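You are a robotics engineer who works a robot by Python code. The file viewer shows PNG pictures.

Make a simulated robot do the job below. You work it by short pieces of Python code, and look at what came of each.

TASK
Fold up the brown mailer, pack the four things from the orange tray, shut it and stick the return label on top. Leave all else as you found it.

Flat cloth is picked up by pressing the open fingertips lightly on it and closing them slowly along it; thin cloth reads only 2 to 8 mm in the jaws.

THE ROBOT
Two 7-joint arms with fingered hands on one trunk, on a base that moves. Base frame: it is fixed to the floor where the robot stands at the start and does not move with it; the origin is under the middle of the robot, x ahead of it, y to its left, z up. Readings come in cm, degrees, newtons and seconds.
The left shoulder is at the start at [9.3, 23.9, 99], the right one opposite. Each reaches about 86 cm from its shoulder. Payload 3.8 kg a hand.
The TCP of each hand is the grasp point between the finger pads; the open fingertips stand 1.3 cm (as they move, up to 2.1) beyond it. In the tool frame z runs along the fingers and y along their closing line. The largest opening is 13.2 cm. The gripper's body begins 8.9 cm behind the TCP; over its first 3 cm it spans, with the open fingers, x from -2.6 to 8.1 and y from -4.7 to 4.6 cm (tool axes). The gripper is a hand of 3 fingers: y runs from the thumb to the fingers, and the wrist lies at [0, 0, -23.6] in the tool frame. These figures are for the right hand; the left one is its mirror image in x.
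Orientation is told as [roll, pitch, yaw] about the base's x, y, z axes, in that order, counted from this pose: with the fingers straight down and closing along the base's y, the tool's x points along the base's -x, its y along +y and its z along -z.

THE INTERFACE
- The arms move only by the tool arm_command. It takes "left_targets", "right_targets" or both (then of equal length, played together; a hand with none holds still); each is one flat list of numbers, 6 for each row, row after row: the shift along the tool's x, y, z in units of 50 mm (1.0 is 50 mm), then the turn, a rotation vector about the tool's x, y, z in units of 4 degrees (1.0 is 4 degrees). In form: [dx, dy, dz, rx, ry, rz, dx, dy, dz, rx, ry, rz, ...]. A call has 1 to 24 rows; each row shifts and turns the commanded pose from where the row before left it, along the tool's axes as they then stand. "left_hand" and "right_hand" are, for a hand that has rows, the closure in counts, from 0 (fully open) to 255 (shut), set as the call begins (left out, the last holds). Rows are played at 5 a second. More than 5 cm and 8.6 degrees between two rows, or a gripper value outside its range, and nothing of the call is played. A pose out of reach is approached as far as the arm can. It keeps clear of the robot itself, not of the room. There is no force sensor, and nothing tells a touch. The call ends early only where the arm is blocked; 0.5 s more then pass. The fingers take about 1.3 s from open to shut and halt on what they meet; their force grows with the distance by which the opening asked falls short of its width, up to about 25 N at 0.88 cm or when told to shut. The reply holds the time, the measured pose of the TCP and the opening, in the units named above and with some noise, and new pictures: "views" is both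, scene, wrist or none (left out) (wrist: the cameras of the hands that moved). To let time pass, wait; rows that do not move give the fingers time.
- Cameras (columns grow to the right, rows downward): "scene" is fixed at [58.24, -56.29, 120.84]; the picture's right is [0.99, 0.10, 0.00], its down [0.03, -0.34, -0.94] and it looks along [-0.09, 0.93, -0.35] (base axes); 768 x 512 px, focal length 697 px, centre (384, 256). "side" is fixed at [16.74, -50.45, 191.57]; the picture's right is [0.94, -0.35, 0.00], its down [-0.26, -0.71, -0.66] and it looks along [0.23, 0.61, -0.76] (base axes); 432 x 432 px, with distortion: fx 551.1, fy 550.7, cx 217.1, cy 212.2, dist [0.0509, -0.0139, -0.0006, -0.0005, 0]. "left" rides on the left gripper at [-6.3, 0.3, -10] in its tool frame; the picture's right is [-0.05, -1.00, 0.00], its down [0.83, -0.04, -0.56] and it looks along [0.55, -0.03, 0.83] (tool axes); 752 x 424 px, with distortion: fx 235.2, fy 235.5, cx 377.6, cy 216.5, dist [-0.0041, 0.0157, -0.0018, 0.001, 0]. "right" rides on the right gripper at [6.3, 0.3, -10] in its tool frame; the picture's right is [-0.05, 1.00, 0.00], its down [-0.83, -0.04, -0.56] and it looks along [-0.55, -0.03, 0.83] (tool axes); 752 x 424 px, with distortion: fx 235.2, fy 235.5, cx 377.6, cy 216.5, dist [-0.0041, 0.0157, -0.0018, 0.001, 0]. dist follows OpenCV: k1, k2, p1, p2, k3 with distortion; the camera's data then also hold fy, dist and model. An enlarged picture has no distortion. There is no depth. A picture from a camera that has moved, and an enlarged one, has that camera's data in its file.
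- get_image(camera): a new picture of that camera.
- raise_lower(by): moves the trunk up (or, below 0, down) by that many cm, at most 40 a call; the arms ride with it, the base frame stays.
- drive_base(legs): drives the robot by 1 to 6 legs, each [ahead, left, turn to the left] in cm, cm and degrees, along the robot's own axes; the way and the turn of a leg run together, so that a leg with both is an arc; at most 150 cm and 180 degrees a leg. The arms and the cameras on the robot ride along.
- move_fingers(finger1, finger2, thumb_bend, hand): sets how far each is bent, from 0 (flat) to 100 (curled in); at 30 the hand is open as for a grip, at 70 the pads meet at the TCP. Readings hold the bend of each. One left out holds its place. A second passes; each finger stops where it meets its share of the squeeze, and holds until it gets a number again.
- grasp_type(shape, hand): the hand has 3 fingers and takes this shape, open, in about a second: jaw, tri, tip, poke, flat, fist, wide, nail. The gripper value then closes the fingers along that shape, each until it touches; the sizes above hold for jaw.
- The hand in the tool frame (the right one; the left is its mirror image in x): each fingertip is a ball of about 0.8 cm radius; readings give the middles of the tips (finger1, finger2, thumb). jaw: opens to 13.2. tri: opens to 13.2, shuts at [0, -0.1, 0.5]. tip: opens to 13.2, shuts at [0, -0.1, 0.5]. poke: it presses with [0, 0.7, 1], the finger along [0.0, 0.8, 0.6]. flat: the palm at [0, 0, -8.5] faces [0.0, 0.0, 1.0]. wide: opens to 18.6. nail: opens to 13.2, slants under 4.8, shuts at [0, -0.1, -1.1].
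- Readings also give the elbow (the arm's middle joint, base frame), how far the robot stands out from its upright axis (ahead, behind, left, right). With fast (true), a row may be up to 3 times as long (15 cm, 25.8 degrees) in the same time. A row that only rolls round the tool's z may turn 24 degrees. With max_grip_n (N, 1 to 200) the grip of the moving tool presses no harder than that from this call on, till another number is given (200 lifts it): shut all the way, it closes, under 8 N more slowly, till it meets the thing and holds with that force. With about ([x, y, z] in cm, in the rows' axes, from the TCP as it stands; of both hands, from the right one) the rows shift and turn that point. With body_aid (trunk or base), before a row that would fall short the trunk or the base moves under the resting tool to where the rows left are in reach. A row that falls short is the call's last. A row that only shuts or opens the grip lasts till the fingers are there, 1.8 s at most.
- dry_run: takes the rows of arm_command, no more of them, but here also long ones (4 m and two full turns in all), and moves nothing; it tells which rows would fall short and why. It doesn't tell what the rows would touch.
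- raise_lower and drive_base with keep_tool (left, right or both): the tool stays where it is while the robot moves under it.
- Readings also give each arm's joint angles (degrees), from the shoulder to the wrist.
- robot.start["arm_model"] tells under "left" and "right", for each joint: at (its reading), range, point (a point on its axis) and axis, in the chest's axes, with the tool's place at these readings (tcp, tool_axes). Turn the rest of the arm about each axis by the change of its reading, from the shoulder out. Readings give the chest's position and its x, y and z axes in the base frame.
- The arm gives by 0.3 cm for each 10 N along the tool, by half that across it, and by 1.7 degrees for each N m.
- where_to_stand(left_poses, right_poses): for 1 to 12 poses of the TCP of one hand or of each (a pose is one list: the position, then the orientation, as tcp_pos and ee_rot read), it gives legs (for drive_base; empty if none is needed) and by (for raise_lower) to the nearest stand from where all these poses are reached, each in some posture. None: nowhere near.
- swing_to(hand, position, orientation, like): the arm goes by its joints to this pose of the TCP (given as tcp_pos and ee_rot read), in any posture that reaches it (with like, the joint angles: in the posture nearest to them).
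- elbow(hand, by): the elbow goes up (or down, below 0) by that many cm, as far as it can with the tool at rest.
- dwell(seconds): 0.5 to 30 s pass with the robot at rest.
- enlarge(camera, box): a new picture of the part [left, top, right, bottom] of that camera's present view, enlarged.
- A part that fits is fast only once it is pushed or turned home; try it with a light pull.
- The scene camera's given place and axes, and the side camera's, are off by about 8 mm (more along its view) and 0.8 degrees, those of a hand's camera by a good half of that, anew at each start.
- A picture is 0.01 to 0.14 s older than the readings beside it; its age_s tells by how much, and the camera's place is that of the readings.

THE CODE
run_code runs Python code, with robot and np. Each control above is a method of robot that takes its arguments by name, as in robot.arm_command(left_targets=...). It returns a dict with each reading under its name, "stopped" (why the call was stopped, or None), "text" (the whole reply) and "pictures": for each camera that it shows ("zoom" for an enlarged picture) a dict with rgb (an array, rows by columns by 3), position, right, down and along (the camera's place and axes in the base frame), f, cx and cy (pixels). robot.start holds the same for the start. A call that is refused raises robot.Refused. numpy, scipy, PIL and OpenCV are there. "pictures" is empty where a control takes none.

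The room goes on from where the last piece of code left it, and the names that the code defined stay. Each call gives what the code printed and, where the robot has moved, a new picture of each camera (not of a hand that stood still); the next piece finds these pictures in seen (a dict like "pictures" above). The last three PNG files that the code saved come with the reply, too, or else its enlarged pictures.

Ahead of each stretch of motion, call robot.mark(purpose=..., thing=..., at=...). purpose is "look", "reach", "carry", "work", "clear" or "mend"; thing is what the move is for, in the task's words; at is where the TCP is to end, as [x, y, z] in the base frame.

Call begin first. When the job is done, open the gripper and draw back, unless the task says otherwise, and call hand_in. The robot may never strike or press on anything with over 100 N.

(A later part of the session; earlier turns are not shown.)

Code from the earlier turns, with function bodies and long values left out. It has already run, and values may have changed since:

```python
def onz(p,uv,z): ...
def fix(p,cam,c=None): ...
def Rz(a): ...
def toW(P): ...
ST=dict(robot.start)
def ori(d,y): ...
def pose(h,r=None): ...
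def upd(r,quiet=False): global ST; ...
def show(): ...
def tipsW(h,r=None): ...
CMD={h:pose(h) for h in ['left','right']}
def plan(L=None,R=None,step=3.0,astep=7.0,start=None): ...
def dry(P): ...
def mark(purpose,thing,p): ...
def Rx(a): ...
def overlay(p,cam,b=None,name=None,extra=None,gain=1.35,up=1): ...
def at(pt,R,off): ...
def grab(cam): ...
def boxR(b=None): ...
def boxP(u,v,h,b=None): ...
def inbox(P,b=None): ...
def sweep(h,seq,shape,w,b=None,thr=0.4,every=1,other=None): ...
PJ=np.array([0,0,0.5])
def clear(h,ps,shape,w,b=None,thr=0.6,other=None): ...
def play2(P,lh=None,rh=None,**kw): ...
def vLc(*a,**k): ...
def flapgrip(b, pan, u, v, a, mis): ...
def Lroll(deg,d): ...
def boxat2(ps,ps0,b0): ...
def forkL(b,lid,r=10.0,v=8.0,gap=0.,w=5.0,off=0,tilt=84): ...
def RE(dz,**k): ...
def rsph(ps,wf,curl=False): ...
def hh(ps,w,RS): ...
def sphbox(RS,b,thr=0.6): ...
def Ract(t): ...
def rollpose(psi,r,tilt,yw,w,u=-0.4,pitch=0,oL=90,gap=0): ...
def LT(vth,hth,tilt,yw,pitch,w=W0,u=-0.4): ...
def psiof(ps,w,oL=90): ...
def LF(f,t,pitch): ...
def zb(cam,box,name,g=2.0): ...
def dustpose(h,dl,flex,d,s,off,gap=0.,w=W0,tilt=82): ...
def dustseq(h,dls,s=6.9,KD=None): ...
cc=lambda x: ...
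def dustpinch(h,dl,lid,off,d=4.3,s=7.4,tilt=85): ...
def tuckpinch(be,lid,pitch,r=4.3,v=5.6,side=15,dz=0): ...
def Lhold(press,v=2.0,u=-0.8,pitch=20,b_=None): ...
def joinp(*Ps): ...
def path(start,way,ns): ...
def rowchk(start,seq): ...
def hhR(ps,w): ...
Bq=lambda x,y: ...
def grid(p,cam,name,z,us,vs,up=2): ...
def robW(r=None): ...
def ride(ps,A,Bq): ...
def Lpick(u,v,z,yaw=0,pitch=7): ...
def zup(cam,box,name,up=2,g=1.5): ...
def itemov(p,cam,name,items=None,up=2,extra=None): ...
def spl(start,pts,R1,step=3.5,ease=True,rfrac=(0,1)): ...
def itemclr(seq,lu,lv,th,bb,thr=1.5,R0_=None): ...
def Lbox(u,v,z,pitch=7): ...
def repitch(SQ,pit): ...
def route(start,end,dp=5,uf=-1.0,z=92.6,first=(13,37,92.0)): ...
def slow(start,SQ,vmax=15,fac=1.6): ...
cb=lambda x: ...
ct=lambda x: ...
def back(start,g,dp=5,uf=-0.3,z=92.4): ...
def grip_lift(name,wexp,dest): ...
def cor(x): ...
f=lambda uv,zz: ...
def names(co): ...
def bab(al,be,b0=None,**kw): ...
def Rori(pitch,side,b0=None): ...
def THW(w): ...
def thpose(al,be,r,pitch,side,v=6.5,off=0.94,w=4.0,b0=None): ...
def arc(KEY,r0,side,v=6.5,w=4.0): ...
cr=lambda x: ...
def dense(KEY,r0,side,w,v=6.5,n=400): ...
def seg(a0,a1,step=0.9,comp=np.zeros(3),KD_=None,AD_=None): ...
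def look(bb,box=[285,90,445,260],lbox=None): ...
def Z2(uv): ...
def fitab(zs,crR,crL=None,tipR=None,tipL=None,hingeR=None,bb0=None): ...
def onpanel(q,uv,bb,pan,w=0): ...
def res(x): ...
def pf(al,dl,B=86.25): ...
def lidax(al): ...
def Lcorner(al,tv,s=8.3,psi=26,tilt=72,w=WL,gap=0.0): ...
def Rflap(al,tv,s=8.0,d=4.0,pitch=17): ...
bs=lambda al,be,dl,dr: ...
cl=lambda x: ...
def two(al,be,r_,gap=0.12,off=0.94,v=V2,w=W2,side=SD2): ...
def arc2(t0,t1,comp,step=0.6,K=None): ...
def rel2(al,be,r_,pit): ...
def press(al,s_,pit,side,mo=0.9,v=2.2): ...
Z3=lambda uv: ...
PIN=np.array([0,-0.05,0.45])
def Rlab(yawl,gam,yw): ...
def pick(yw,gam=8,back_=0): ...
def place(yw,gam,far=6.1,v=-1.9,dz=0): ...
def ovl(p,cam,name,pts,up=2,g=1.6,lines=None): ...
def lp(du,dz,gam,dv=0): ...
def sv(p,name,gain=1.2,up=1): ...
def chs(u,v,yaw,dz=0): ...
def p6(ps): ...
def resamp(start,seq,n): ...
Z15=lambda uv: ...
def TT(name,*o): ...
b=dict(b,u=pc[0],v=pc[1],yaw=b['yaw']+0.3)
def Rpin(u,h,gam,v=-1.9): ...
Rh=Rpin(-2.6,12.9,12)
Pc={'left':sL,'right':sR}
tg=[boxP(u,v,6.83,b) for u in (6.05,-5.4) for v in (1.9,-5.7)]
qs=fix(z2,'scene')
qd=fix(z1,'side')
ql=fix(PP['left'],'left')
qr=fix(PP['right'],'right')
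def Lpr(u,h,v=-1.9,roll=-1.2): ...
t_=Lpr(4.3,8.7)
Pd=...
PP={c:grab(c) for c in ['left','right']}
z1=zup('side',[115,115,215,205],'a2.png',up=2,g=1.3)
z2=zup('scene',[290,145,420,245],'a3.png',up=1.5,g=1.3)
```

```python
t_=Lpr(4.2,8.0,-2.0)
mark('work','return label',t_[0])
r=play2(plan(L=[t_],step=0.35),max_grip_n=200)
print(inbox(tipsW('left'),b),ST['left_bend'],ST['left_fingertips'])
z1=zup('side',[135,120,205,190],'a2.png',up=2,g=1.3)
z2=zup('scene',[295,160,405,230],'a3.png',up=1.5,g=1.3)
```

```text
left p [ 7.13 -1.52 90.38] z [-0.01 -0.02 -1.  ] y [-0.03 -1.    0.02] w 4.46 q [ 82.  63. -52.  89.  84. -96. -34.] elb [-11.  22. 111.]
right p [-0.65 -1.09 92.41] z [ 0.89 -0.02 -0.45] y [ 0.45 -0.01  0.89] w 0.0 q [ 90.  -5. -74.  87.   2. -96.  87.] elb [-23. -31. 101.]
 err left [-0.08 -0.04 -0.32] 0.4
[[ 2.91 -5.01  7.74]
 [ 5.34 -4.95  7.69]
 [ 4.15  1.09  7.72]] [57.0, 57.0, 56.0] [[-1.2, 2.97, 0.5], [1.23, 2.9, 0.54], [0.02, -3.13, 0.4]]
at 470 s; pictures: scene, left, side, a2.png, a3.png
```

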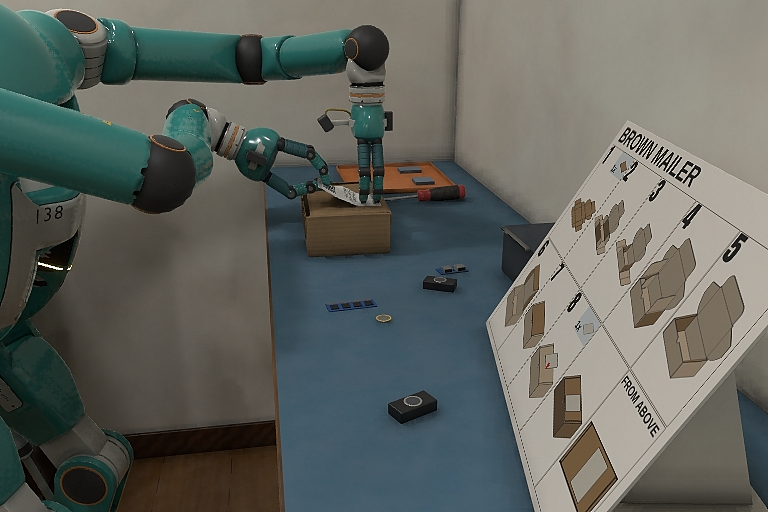

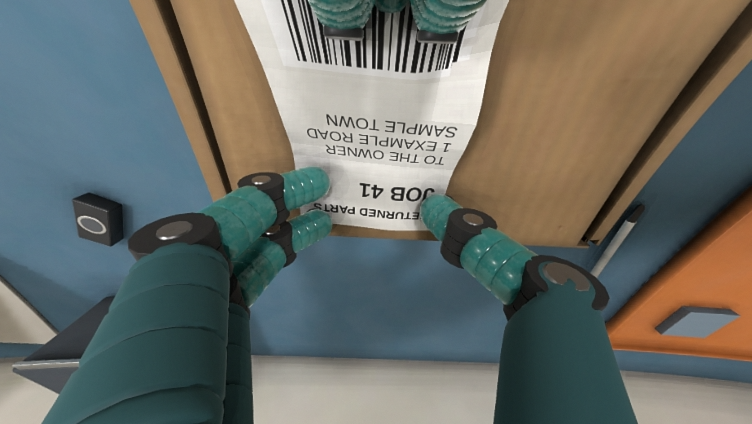

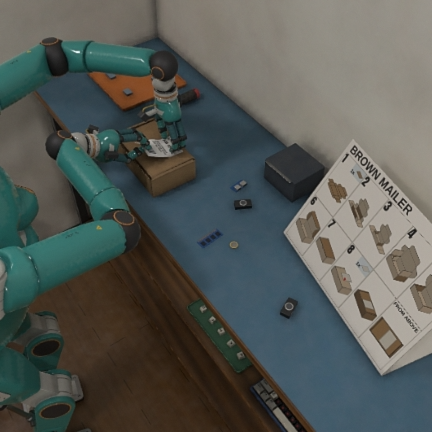

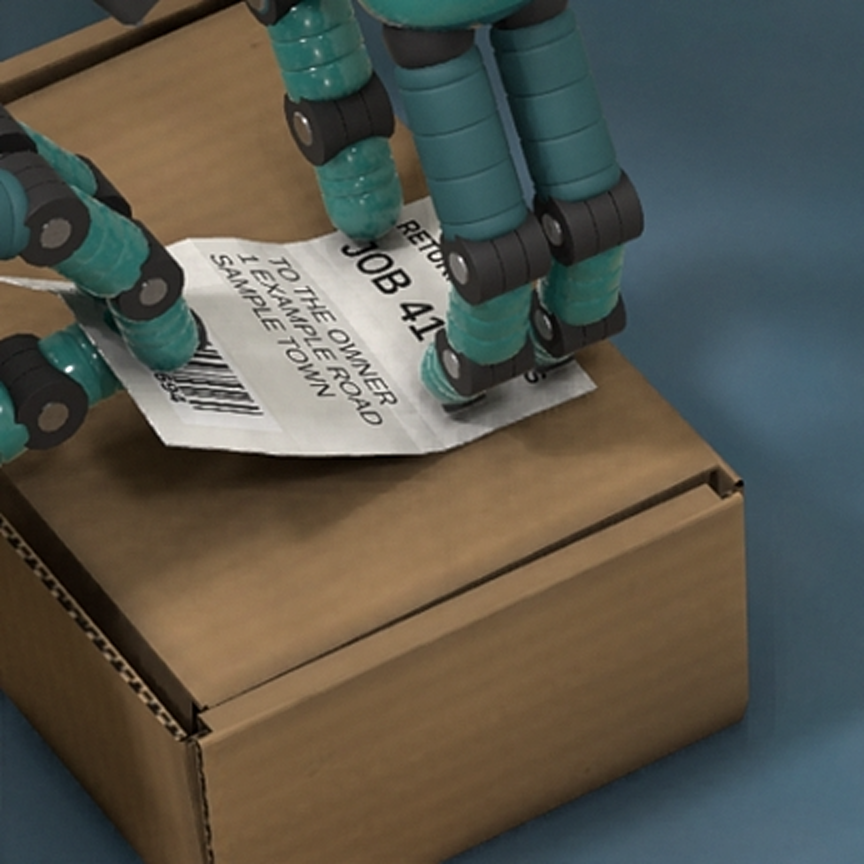

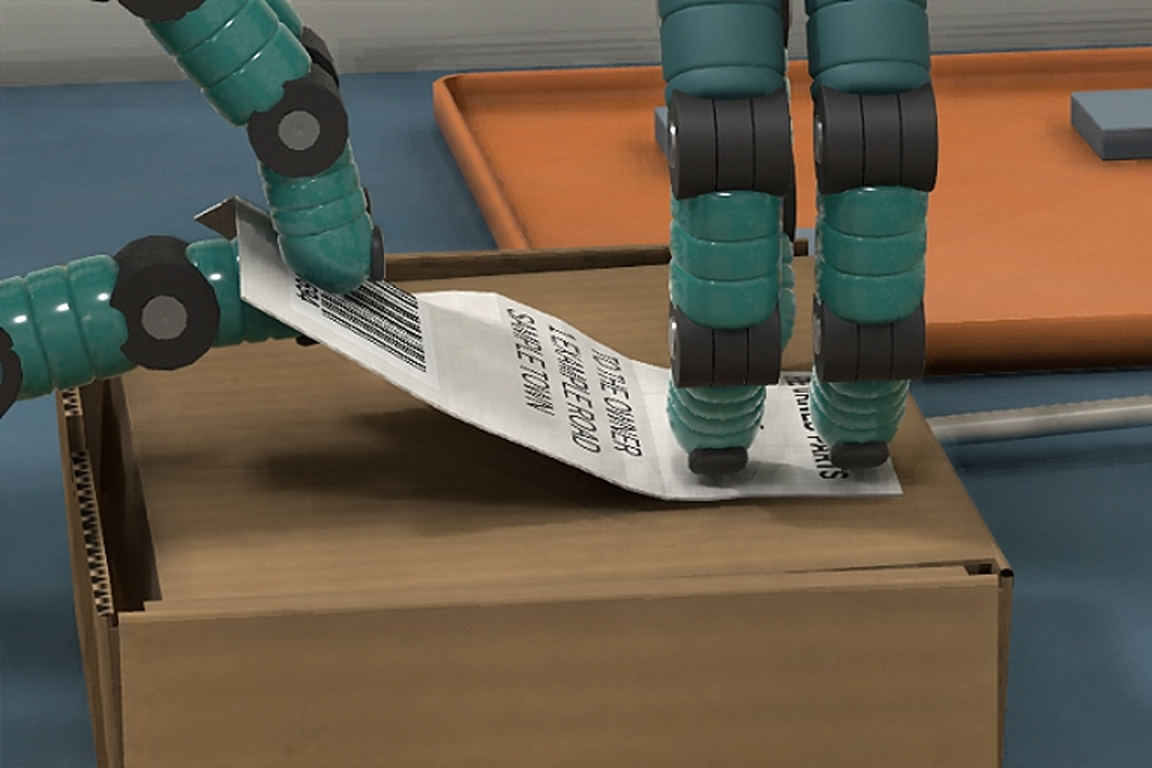

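```python
t_=Lpr(4.2,7.75,-2.0)
r=play2(plan(L=[t_],step=0.15))
print(inbox(tipsW('left'),b),ST['left_bend'],ST['left_fingertips'])
z1=zup('side',[135,120,205,190],'a2.png',up=2,g=1.3)
z2=zup('scene',[295,160,405,230],'a3.png',up=1.5,g=1.3)
```

```text
left p [ 7.12 -1.54 90.39] z [-0.   -0.02 -1.  ] y [-0.03 -1.    0.02] w 4.29 q [ 82.  63. -52.  89.  84. -96. -34.] elb [-11.  22. 111.]
right p [-0.64 -1.11 92.39] z [ 0.89 -0.02 -0.45] y [ 0.45 -0.01  0.89] w 0.0 q [ 90.  -5. -74.  86.   2. -96.  87.] elb [-23. -31. 101.]
 err left [-0.08 -0.06 -0.06] 0.3
[[ 2.91 -5.03  7.74]
 [ 5.29 -5.15  7.7 ]
 [ 4.12  0.9   7.76]] [57.0, 57.0, 57.0] [[-1.2, 2.97, 0.5], [1.18, 3.09, 0.54], [-0.01, -2.96, 0.38]]
at 470 s; pictures: scene, side, a2.png, a3.png
```

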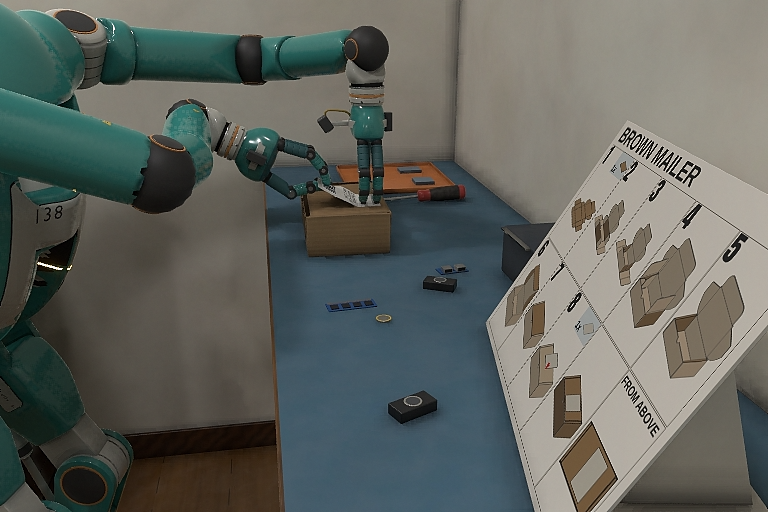

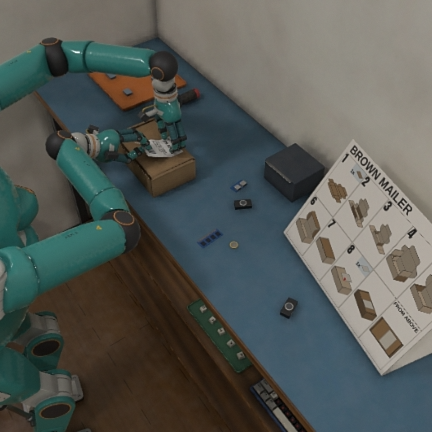

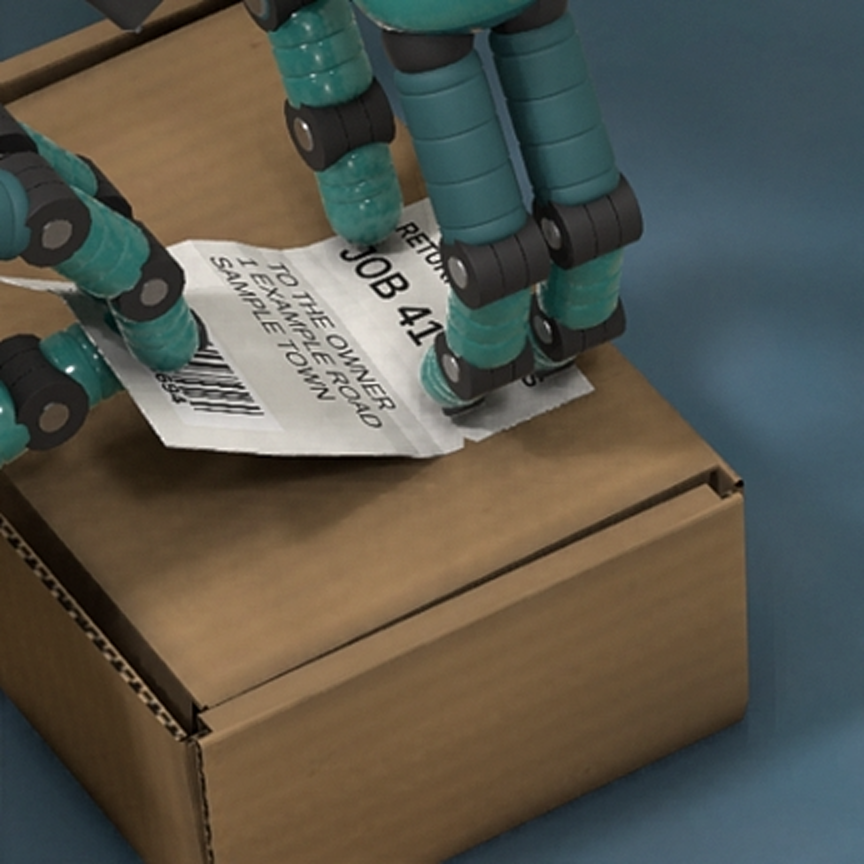

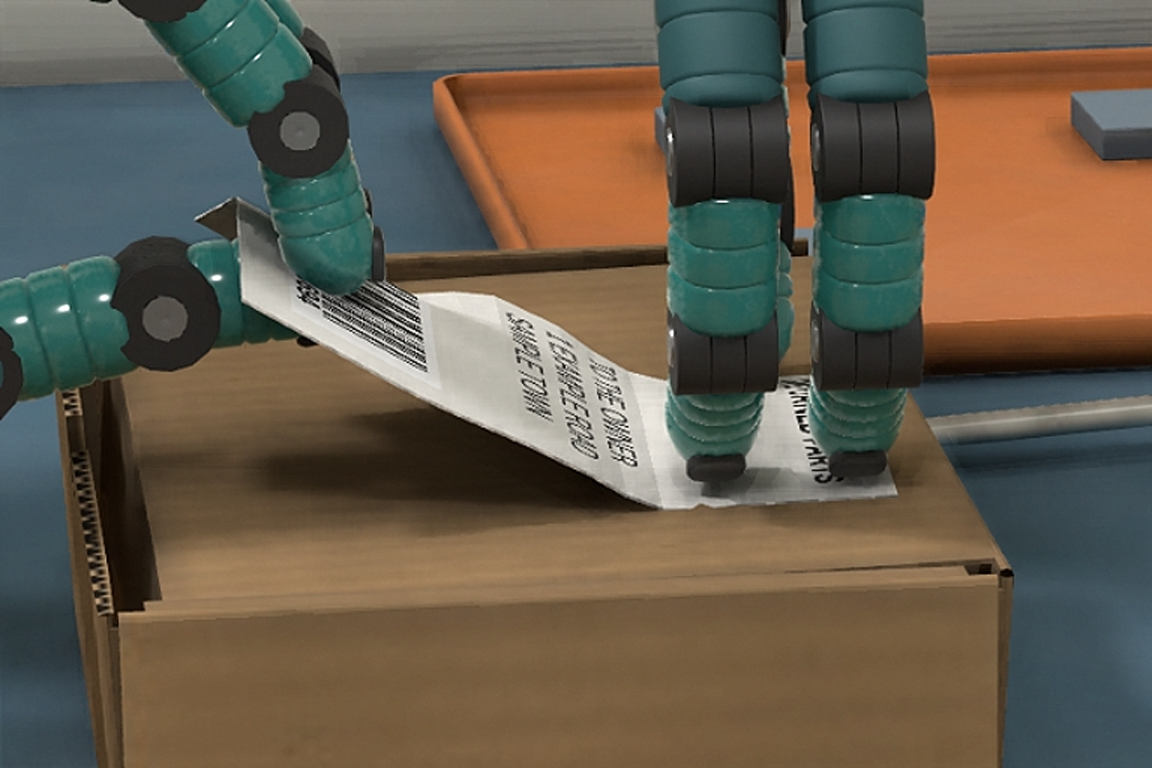

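```python
mark('clear','return label',CMD['right'][0])
r=upd(robot.move_fingers(finger1=58,finger2=58,hand='right'),True); show(); print(ST['right_bend'],ST['right_fingertips'])
z1=zup('side',[125,120,205,190],'a2.png',up=2,g=1.3)
z2=zup('scene',[285,155,405,235],'a3.png',up=1.5,g=1.3)
```

```text
left p [ 7.13 -1.53 90.38] z [-0.   -0.02 -1.  ] y [-0.03 -1.    0.02] w 4.27 q [ 82.  63. -52.  89.  84. -96. -34.] elb [-11.  22. 111.]
right p [-0.67 -1.09 92.42] z [ 0.89 -0.02 -0.45] y [ 0.45 -0.01  0.89] w 1.98 q [ 90.  -5. -74.  87.   2. -96.  87.] elb [-23. -31. 101.]
[58.0, 59.0, 70.0] [[1.17, 2.71, 0.42], [-1.17, 2.82, 0.52], [0.02, -0.46, 0.44]]
at 471 s; pictures: scene, right, side, a2.png, a3.png
```

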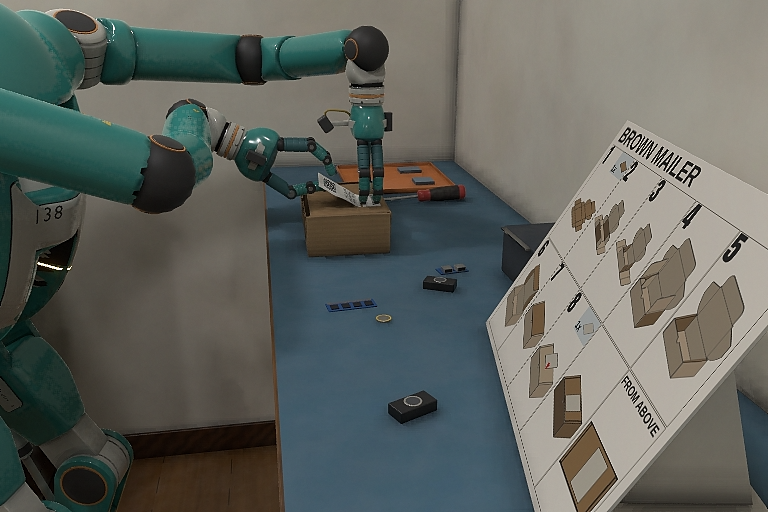

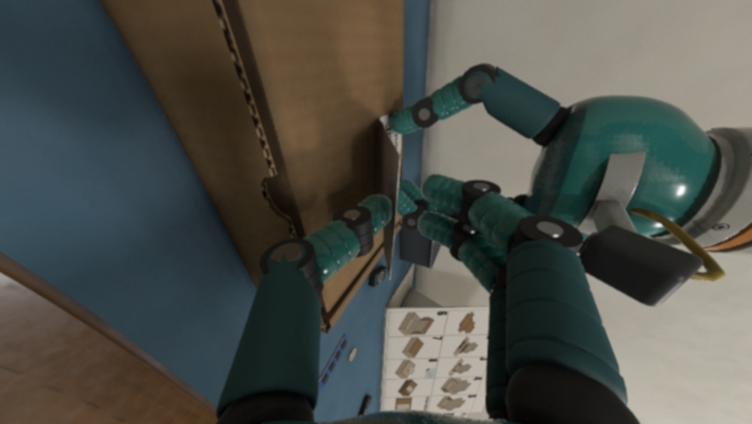

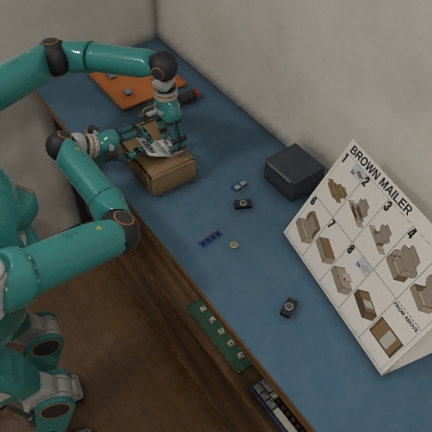

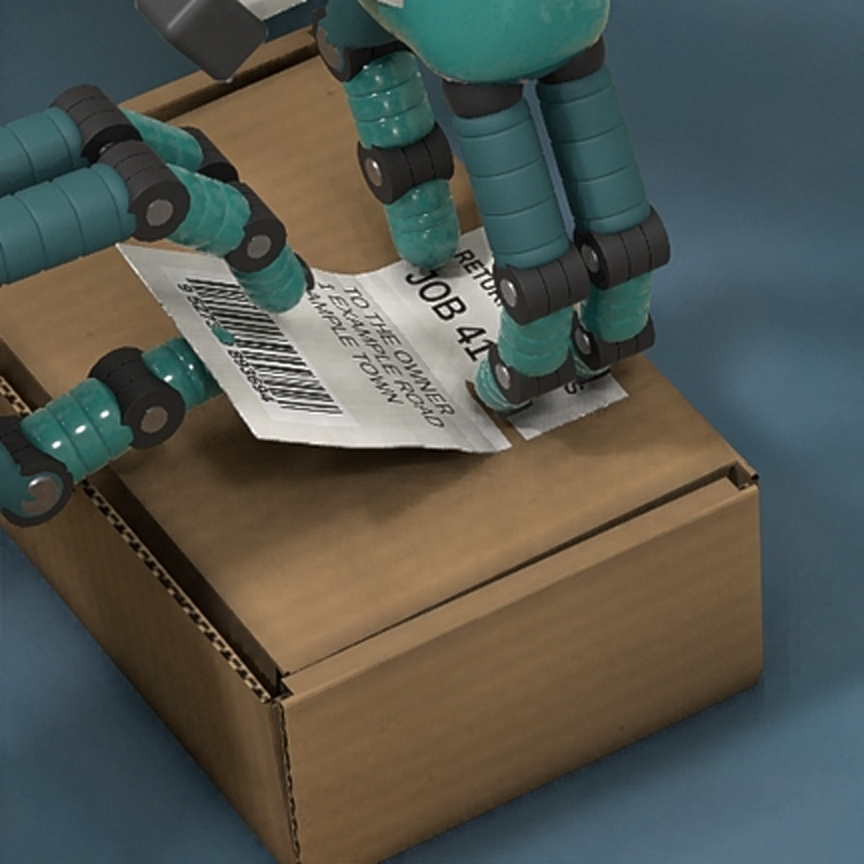

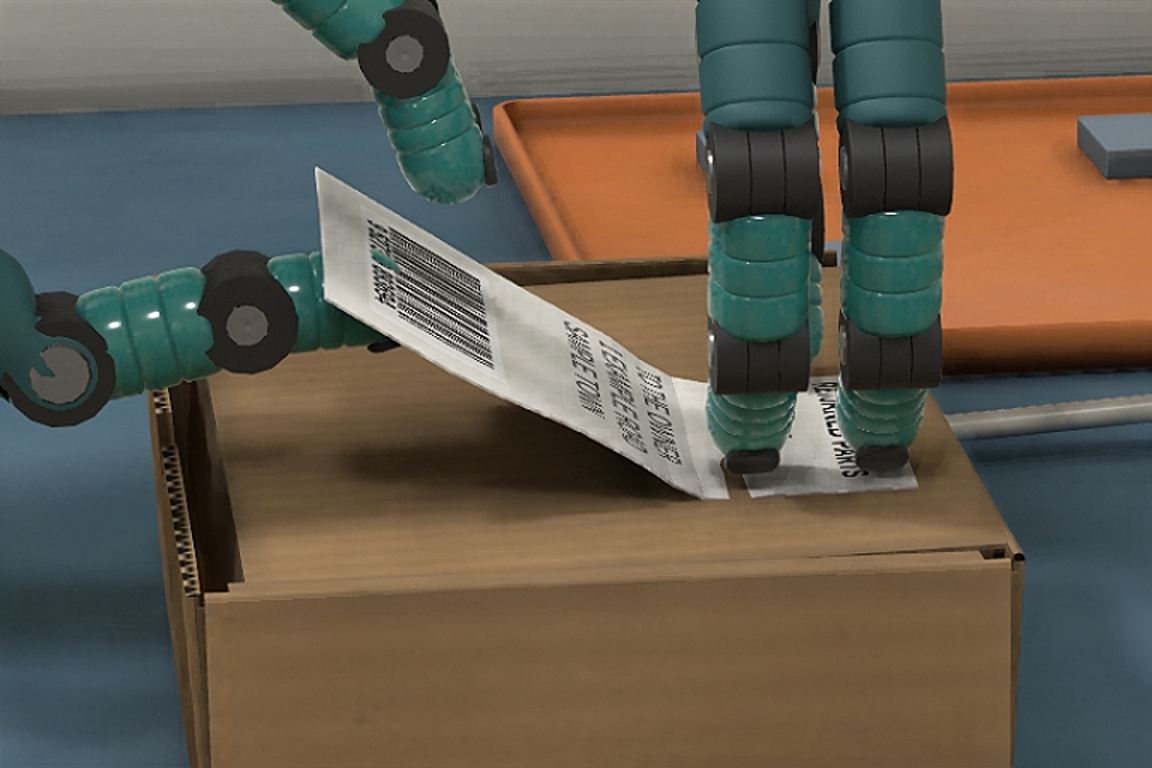

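```python
pR,RR=CMD['right']; Rb_=boxR(b)
R1=(pR+Rb_@[-3.3,0,0.1],RR)
Rend=(np.array([-3.5,-20.0,98.0]),Rz(20)@Rlab(b['yaw'],30,0))
s1=plan(R=[R1],step=0.85)['right']
s2=spl(R1,[R1[0]+[-0.6,-2.5,1.2],R1[0]+[-0.3,-9,3.6],Rend[0]],Rend[1],step=2.6)
seq=s1+s2; print(len(seq),rowchk(CMD['right'],seq))
sweep('right',seq,'wide',0,b,thr=0.5,other=('left',*CMD['left'],'wide',4.4))
dry({'right':seq})
print(clear('left',Lpr(-3.8,7.6),'wide',4.4,b,thr=-1,other=('right',*Rend,'wide',13)))
```

```text
13 (np.float64(2.5), np.float64(2.5))
   right 0 {'other': ('f2_m', 2.96)}
every row is in reach
right fingertips at the last pose, as now bent (base frame): [[40.3, 42.5, 100.1], [41.7, 40.5, 100.0], [39.6, 40.6, 97.3]]
{}
at 471 s; pictures: scene, side
```

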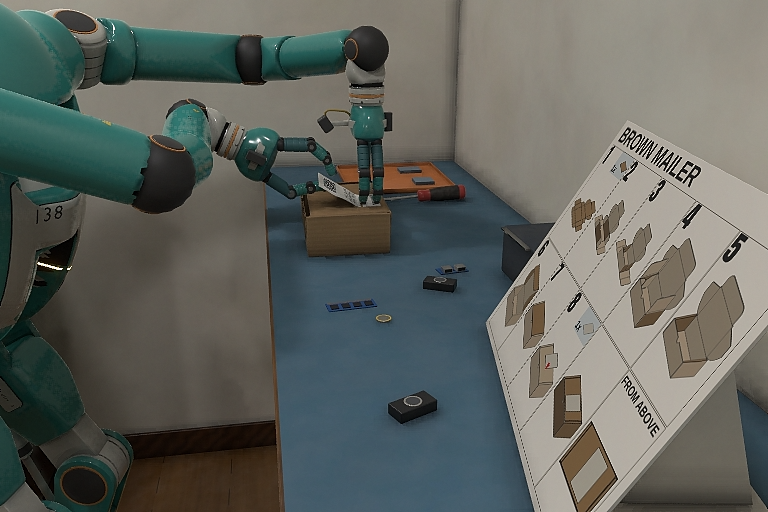

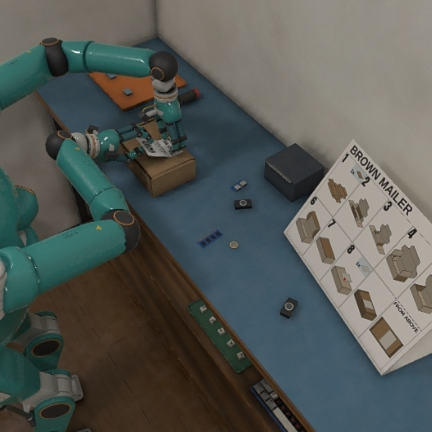

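```python
mark('clear','return label',Rend[0])
r=play2({'right':s1}); print(ST['right_bend'])
z1=zup('side',[125,120,205,190],'a2.png',up=2,g=1.3)
z2=zup('scene',[285,155,405,235],'a3.png',up=1.5,g=1.3)
```

```text
left p [ 7.26 -1.5  90.25] z [-0.   -0.02 -1.  ] y [-0.03 -1.    0.02] w 4.33 q [ 82.  63. -52.  89.  84. -96. -34.] elb [-11.  22. 111.]
right p [-3.97 -1.08 92.45] z [ 0.89 -0.02 -0.45] y [ 0.45 -0.01  0.89] w 2.02 q [  88.   -6.  -75.   92.    1. -102.   88.] elb [-24. -31. 101.]
 err right [-0.08  0.07 -0.05] 0.3
[58.0, 58.0, 70.0]
at 473 s; pictures: scene, right, side, a2.png, a3.png
```

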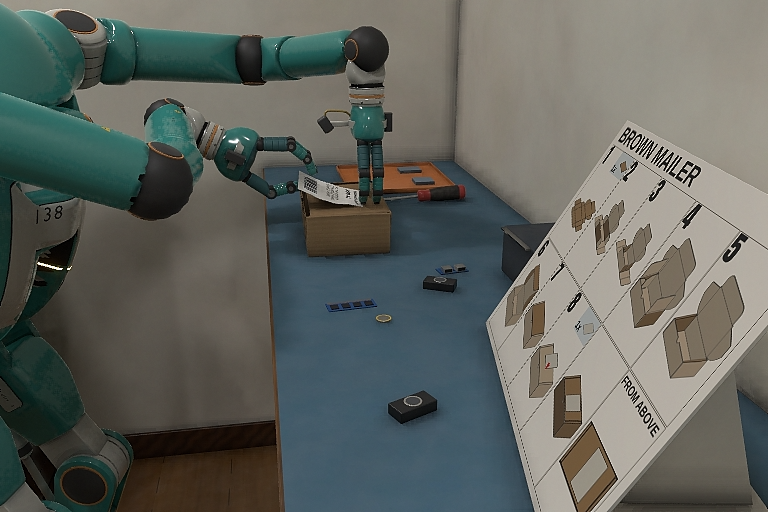

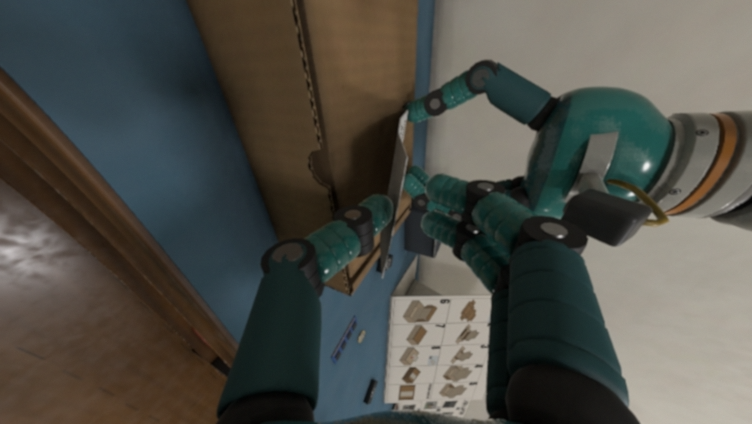

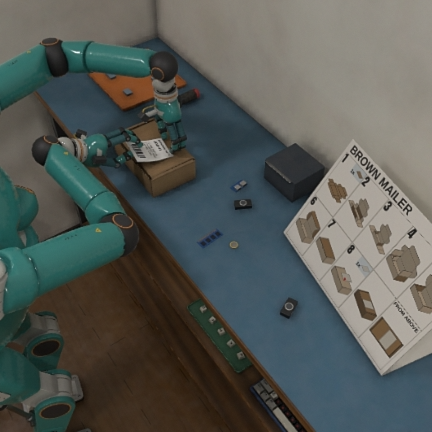

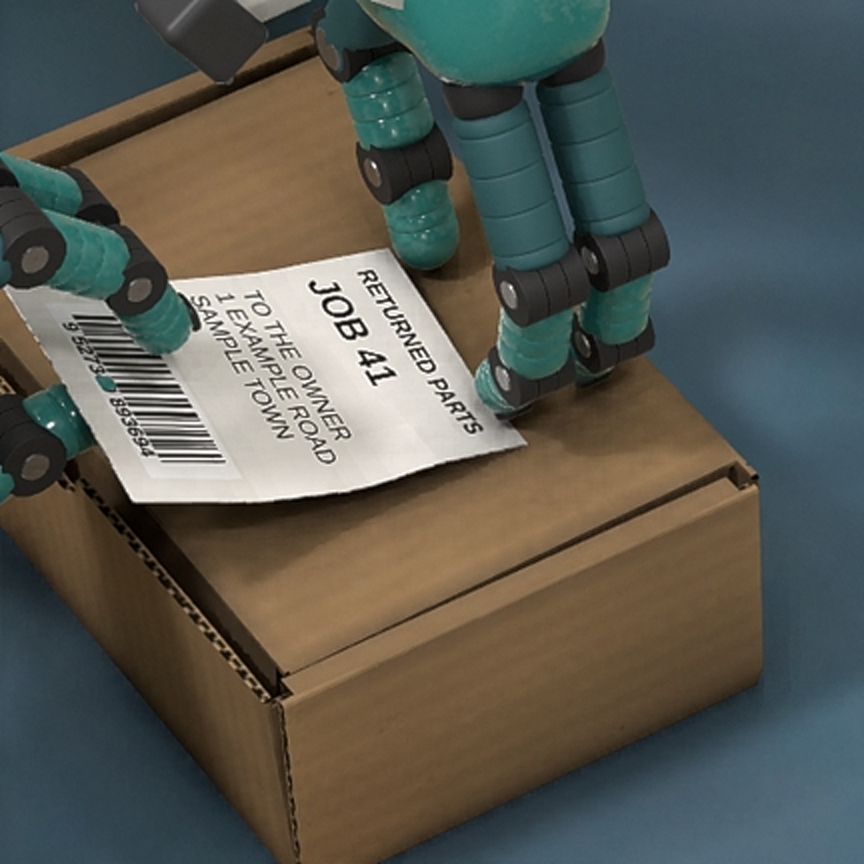

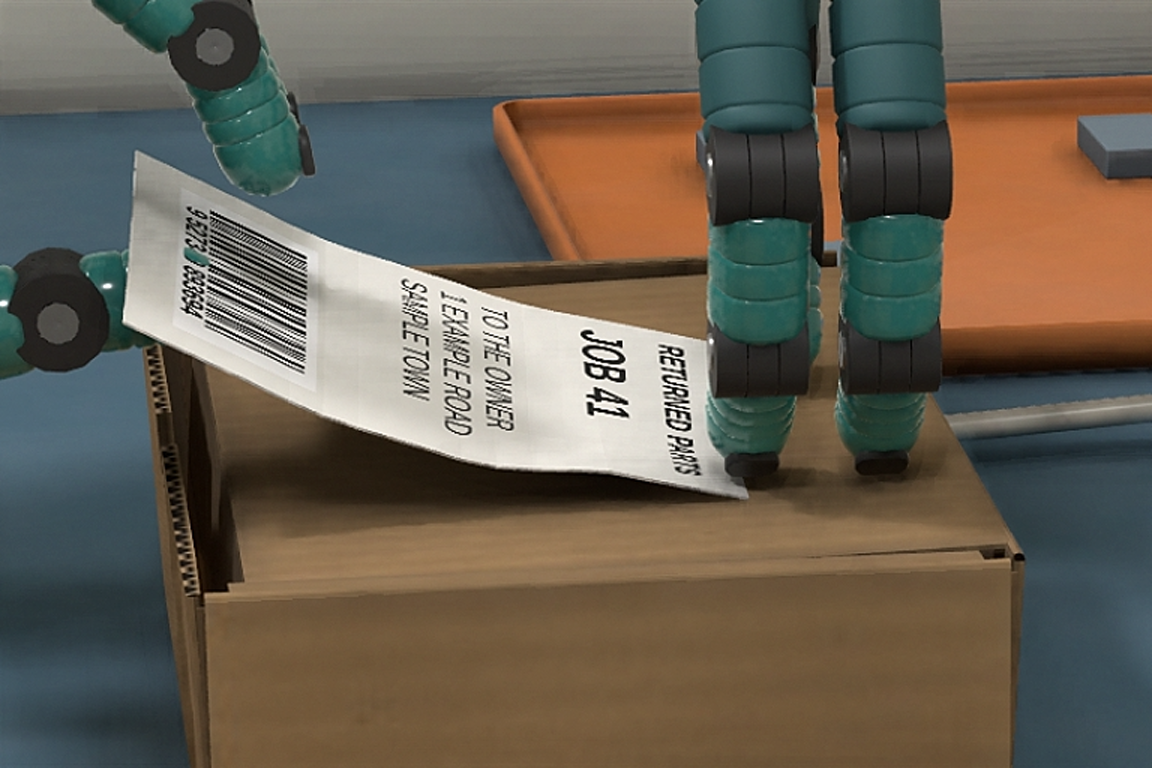

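```python
qs=fix(z2,'scene'); qd=fix(z1,'side')
TT('farR',(qs,Z15((747,497))),(qd,Z2((527,445))))
TT('nearR',(qs,Z15((123,322))),(qd,Z2((133,503))))
TT('nearL',(qs,Z15((135,150))),(qd,Z2((5,290))))
TT('thumbspot',(qs,Z15((193,258))),(qd,Z2((107,383))))
TT('nail1',(qs,Z15((752,477))),(qd,Z2((514,417))))
TT('nail2',(qs,Z15((881,474))),(qd,Z2((595,381))))
print(inbox(tipsW('left'),b)); print(inbox(tipsW('right'),b))
PP={c:grab(c) for c in ['left','right']}
sv(PP['left'],'a1.png',up=2)
z3=zup('right',[320,80,480,290],'a2.png',up=2,g=1.4)
z4=zup('scene',[345,180,395,215],'a3.png',up=1.5,g=1.3)
```

```text
farR [ 5.74 -5.58 88.99] box [ 2.84 -6.13  6.79] res [0.01 0.01]
nearR [-4.95 -5.15 92.49] box [-7.85 -5.98 10.29] res [0. 0.]
nearL [-4.3   1.9  93.84] box [-7.39  1.09 11.64] res [0.02 0.02]
thumbspot [-3.45 -1.26 92.62] box [-6.46 -2.04 10.42] res [0.05 0.05]
nail1 [ 5.97 -4.6  89.07] box [ 3.05 -5.14  6.87] res [0.01 0.01]
nail2 [ 8.31 -4.66 89.06] box [ 5.39 -5.14  6.86] res [0.06 0.06]
[[ 3.05 -4.99  7.6 ]
 [ 5.5  -4.94  7.49]
 [ 4.23  1.04  7.61]]
[[-5.36 -0.67 12.57]
 [-5.2  -3.03 12.4 ]
 [-6.8  -1.86  9.64]]
at 473 s; pictures: a1.png, a2.png, a3.png
```

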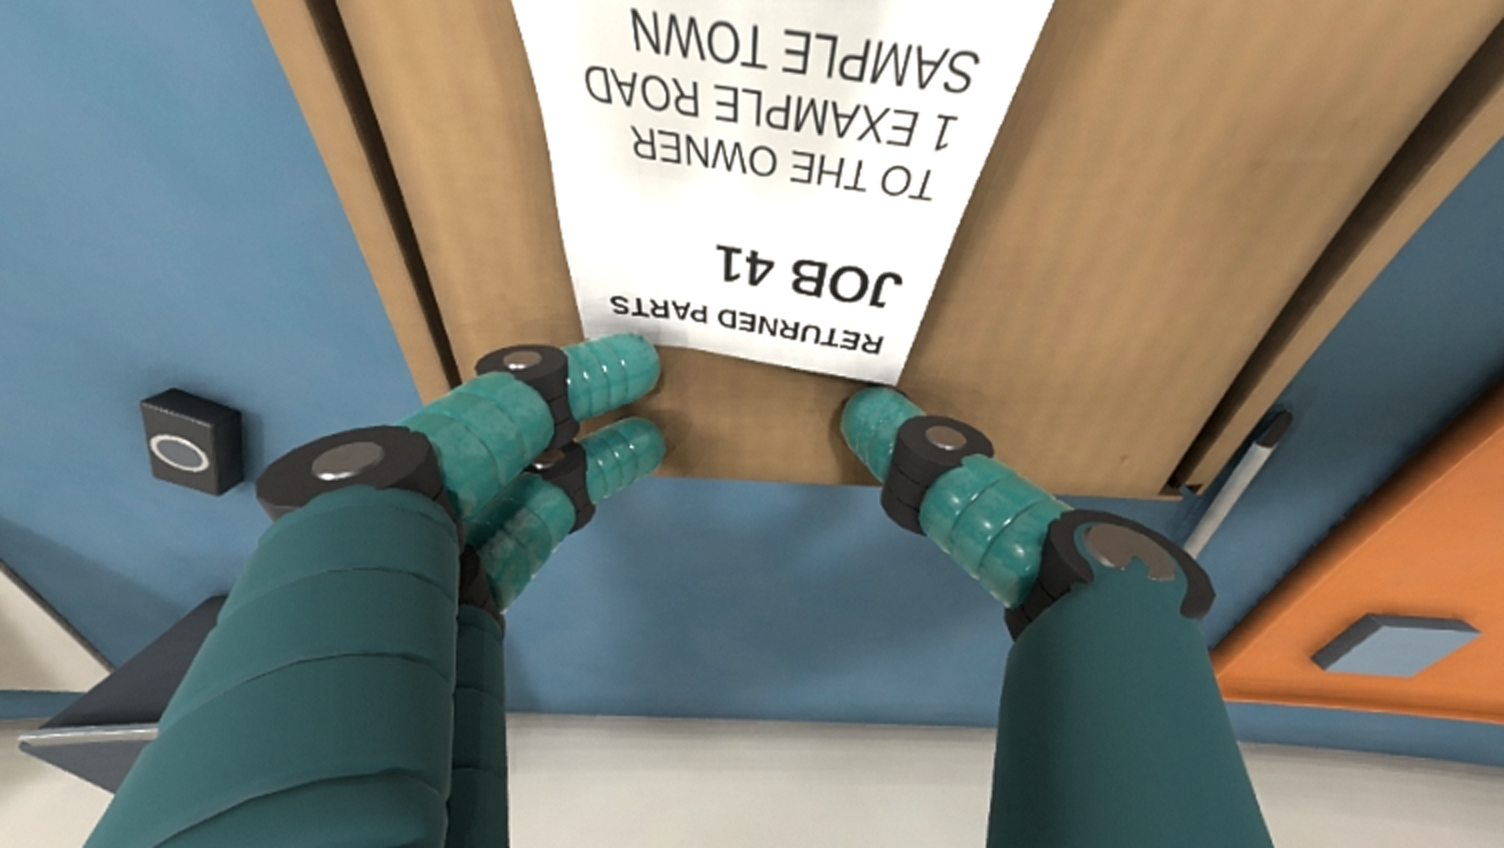

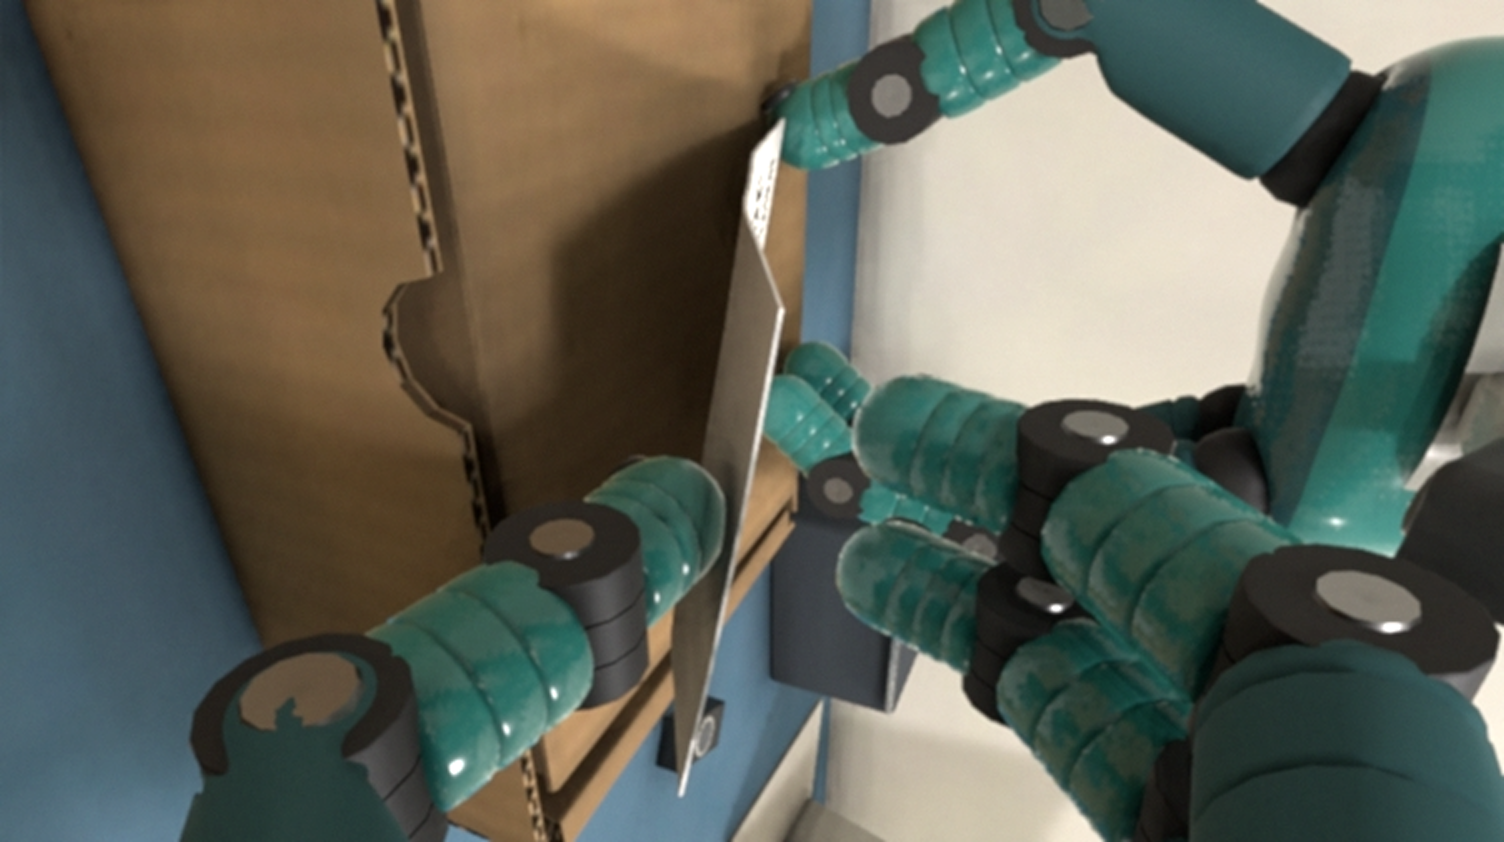

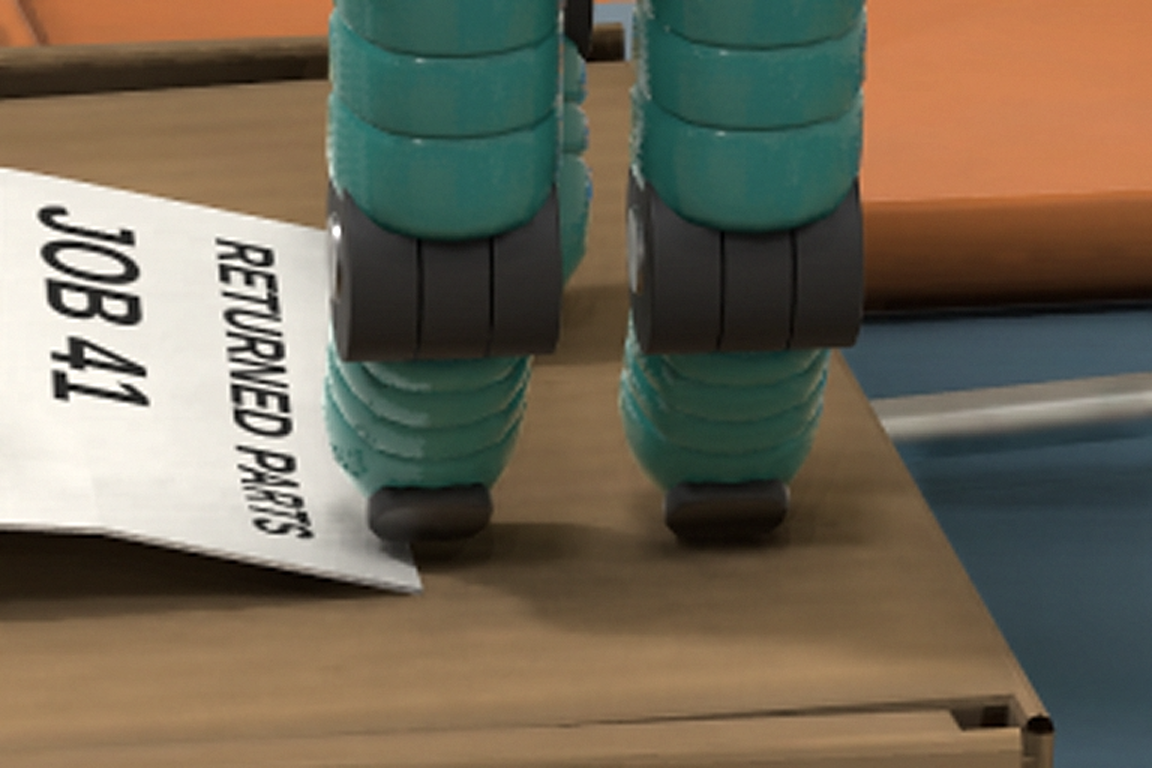

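```python
Rt=Rpin(-3.22,9.95,27,-1.9)
mark('mend','return label',Rt[0])
r=upd(robot.move_fingers(finger1=69,finger2=69,hand='right'),True); print(ST['right_bend'],ST['right_fingertips'])
pR,RR=CMD['right']
Pe=plan(L=[Lpr(4.4,9.2,-2.0),Lpr(4.5,10.6,-2.0),Lpr(4.5,10.6,-2.0),Lpr(4.4,10.0,-2.0)],R=[None,(pR+[0.2,0,0.8],RR),(Rt[0]+[-0.5,0,0.8],Rt[1]),Rt],step=0.8)
print(len(Pe['left']))
r=play2(Pe)
PP={c:grab(c) for c in ['left','right']}
z1=zup('side',[125,120,205,190],'a2.png',up=2,g=1.3)
z2=zup('scene',[285,155,405,235],'a3.png',up=1.5,g=1.3)
ovl(z1,'side','a2.png',tg,up=2,g=1.3); ovl(z2,'scene','a3.png',tg,up=1.5,g=1.3)
```

```text
[68.0, 68.0, 70.0] [[1.21, 1.08, 0.51], [-1.19, 1.05, 0.63], [0.02, -0.46, 0.44]]
10
left p [ 7.5  -1.51 92.55] z [-0.01 -0.02 -1.  ] y [-0.03 -1.    0.02] w 4.26 q [ 84.  63. -51.  89.  85. -98. -34.] elb [-11.  22. 112.]
right p [-0.76 -1.09 92.34] z [ 0.89 -0.02 -0.45] y [ 0.45 -0.01  0.89] w 0.46 q [ 90.  -5. -74.  86.   2. -96.  87.] elb [-23. -31. 101.]
 err left [ 0.1  -0.02 -0.15] 0.3
 err right [-0.17  0.1  -0.06] 0.2
at 476 s; pictures: scene, right, left, side, a2.png, a3.png
```

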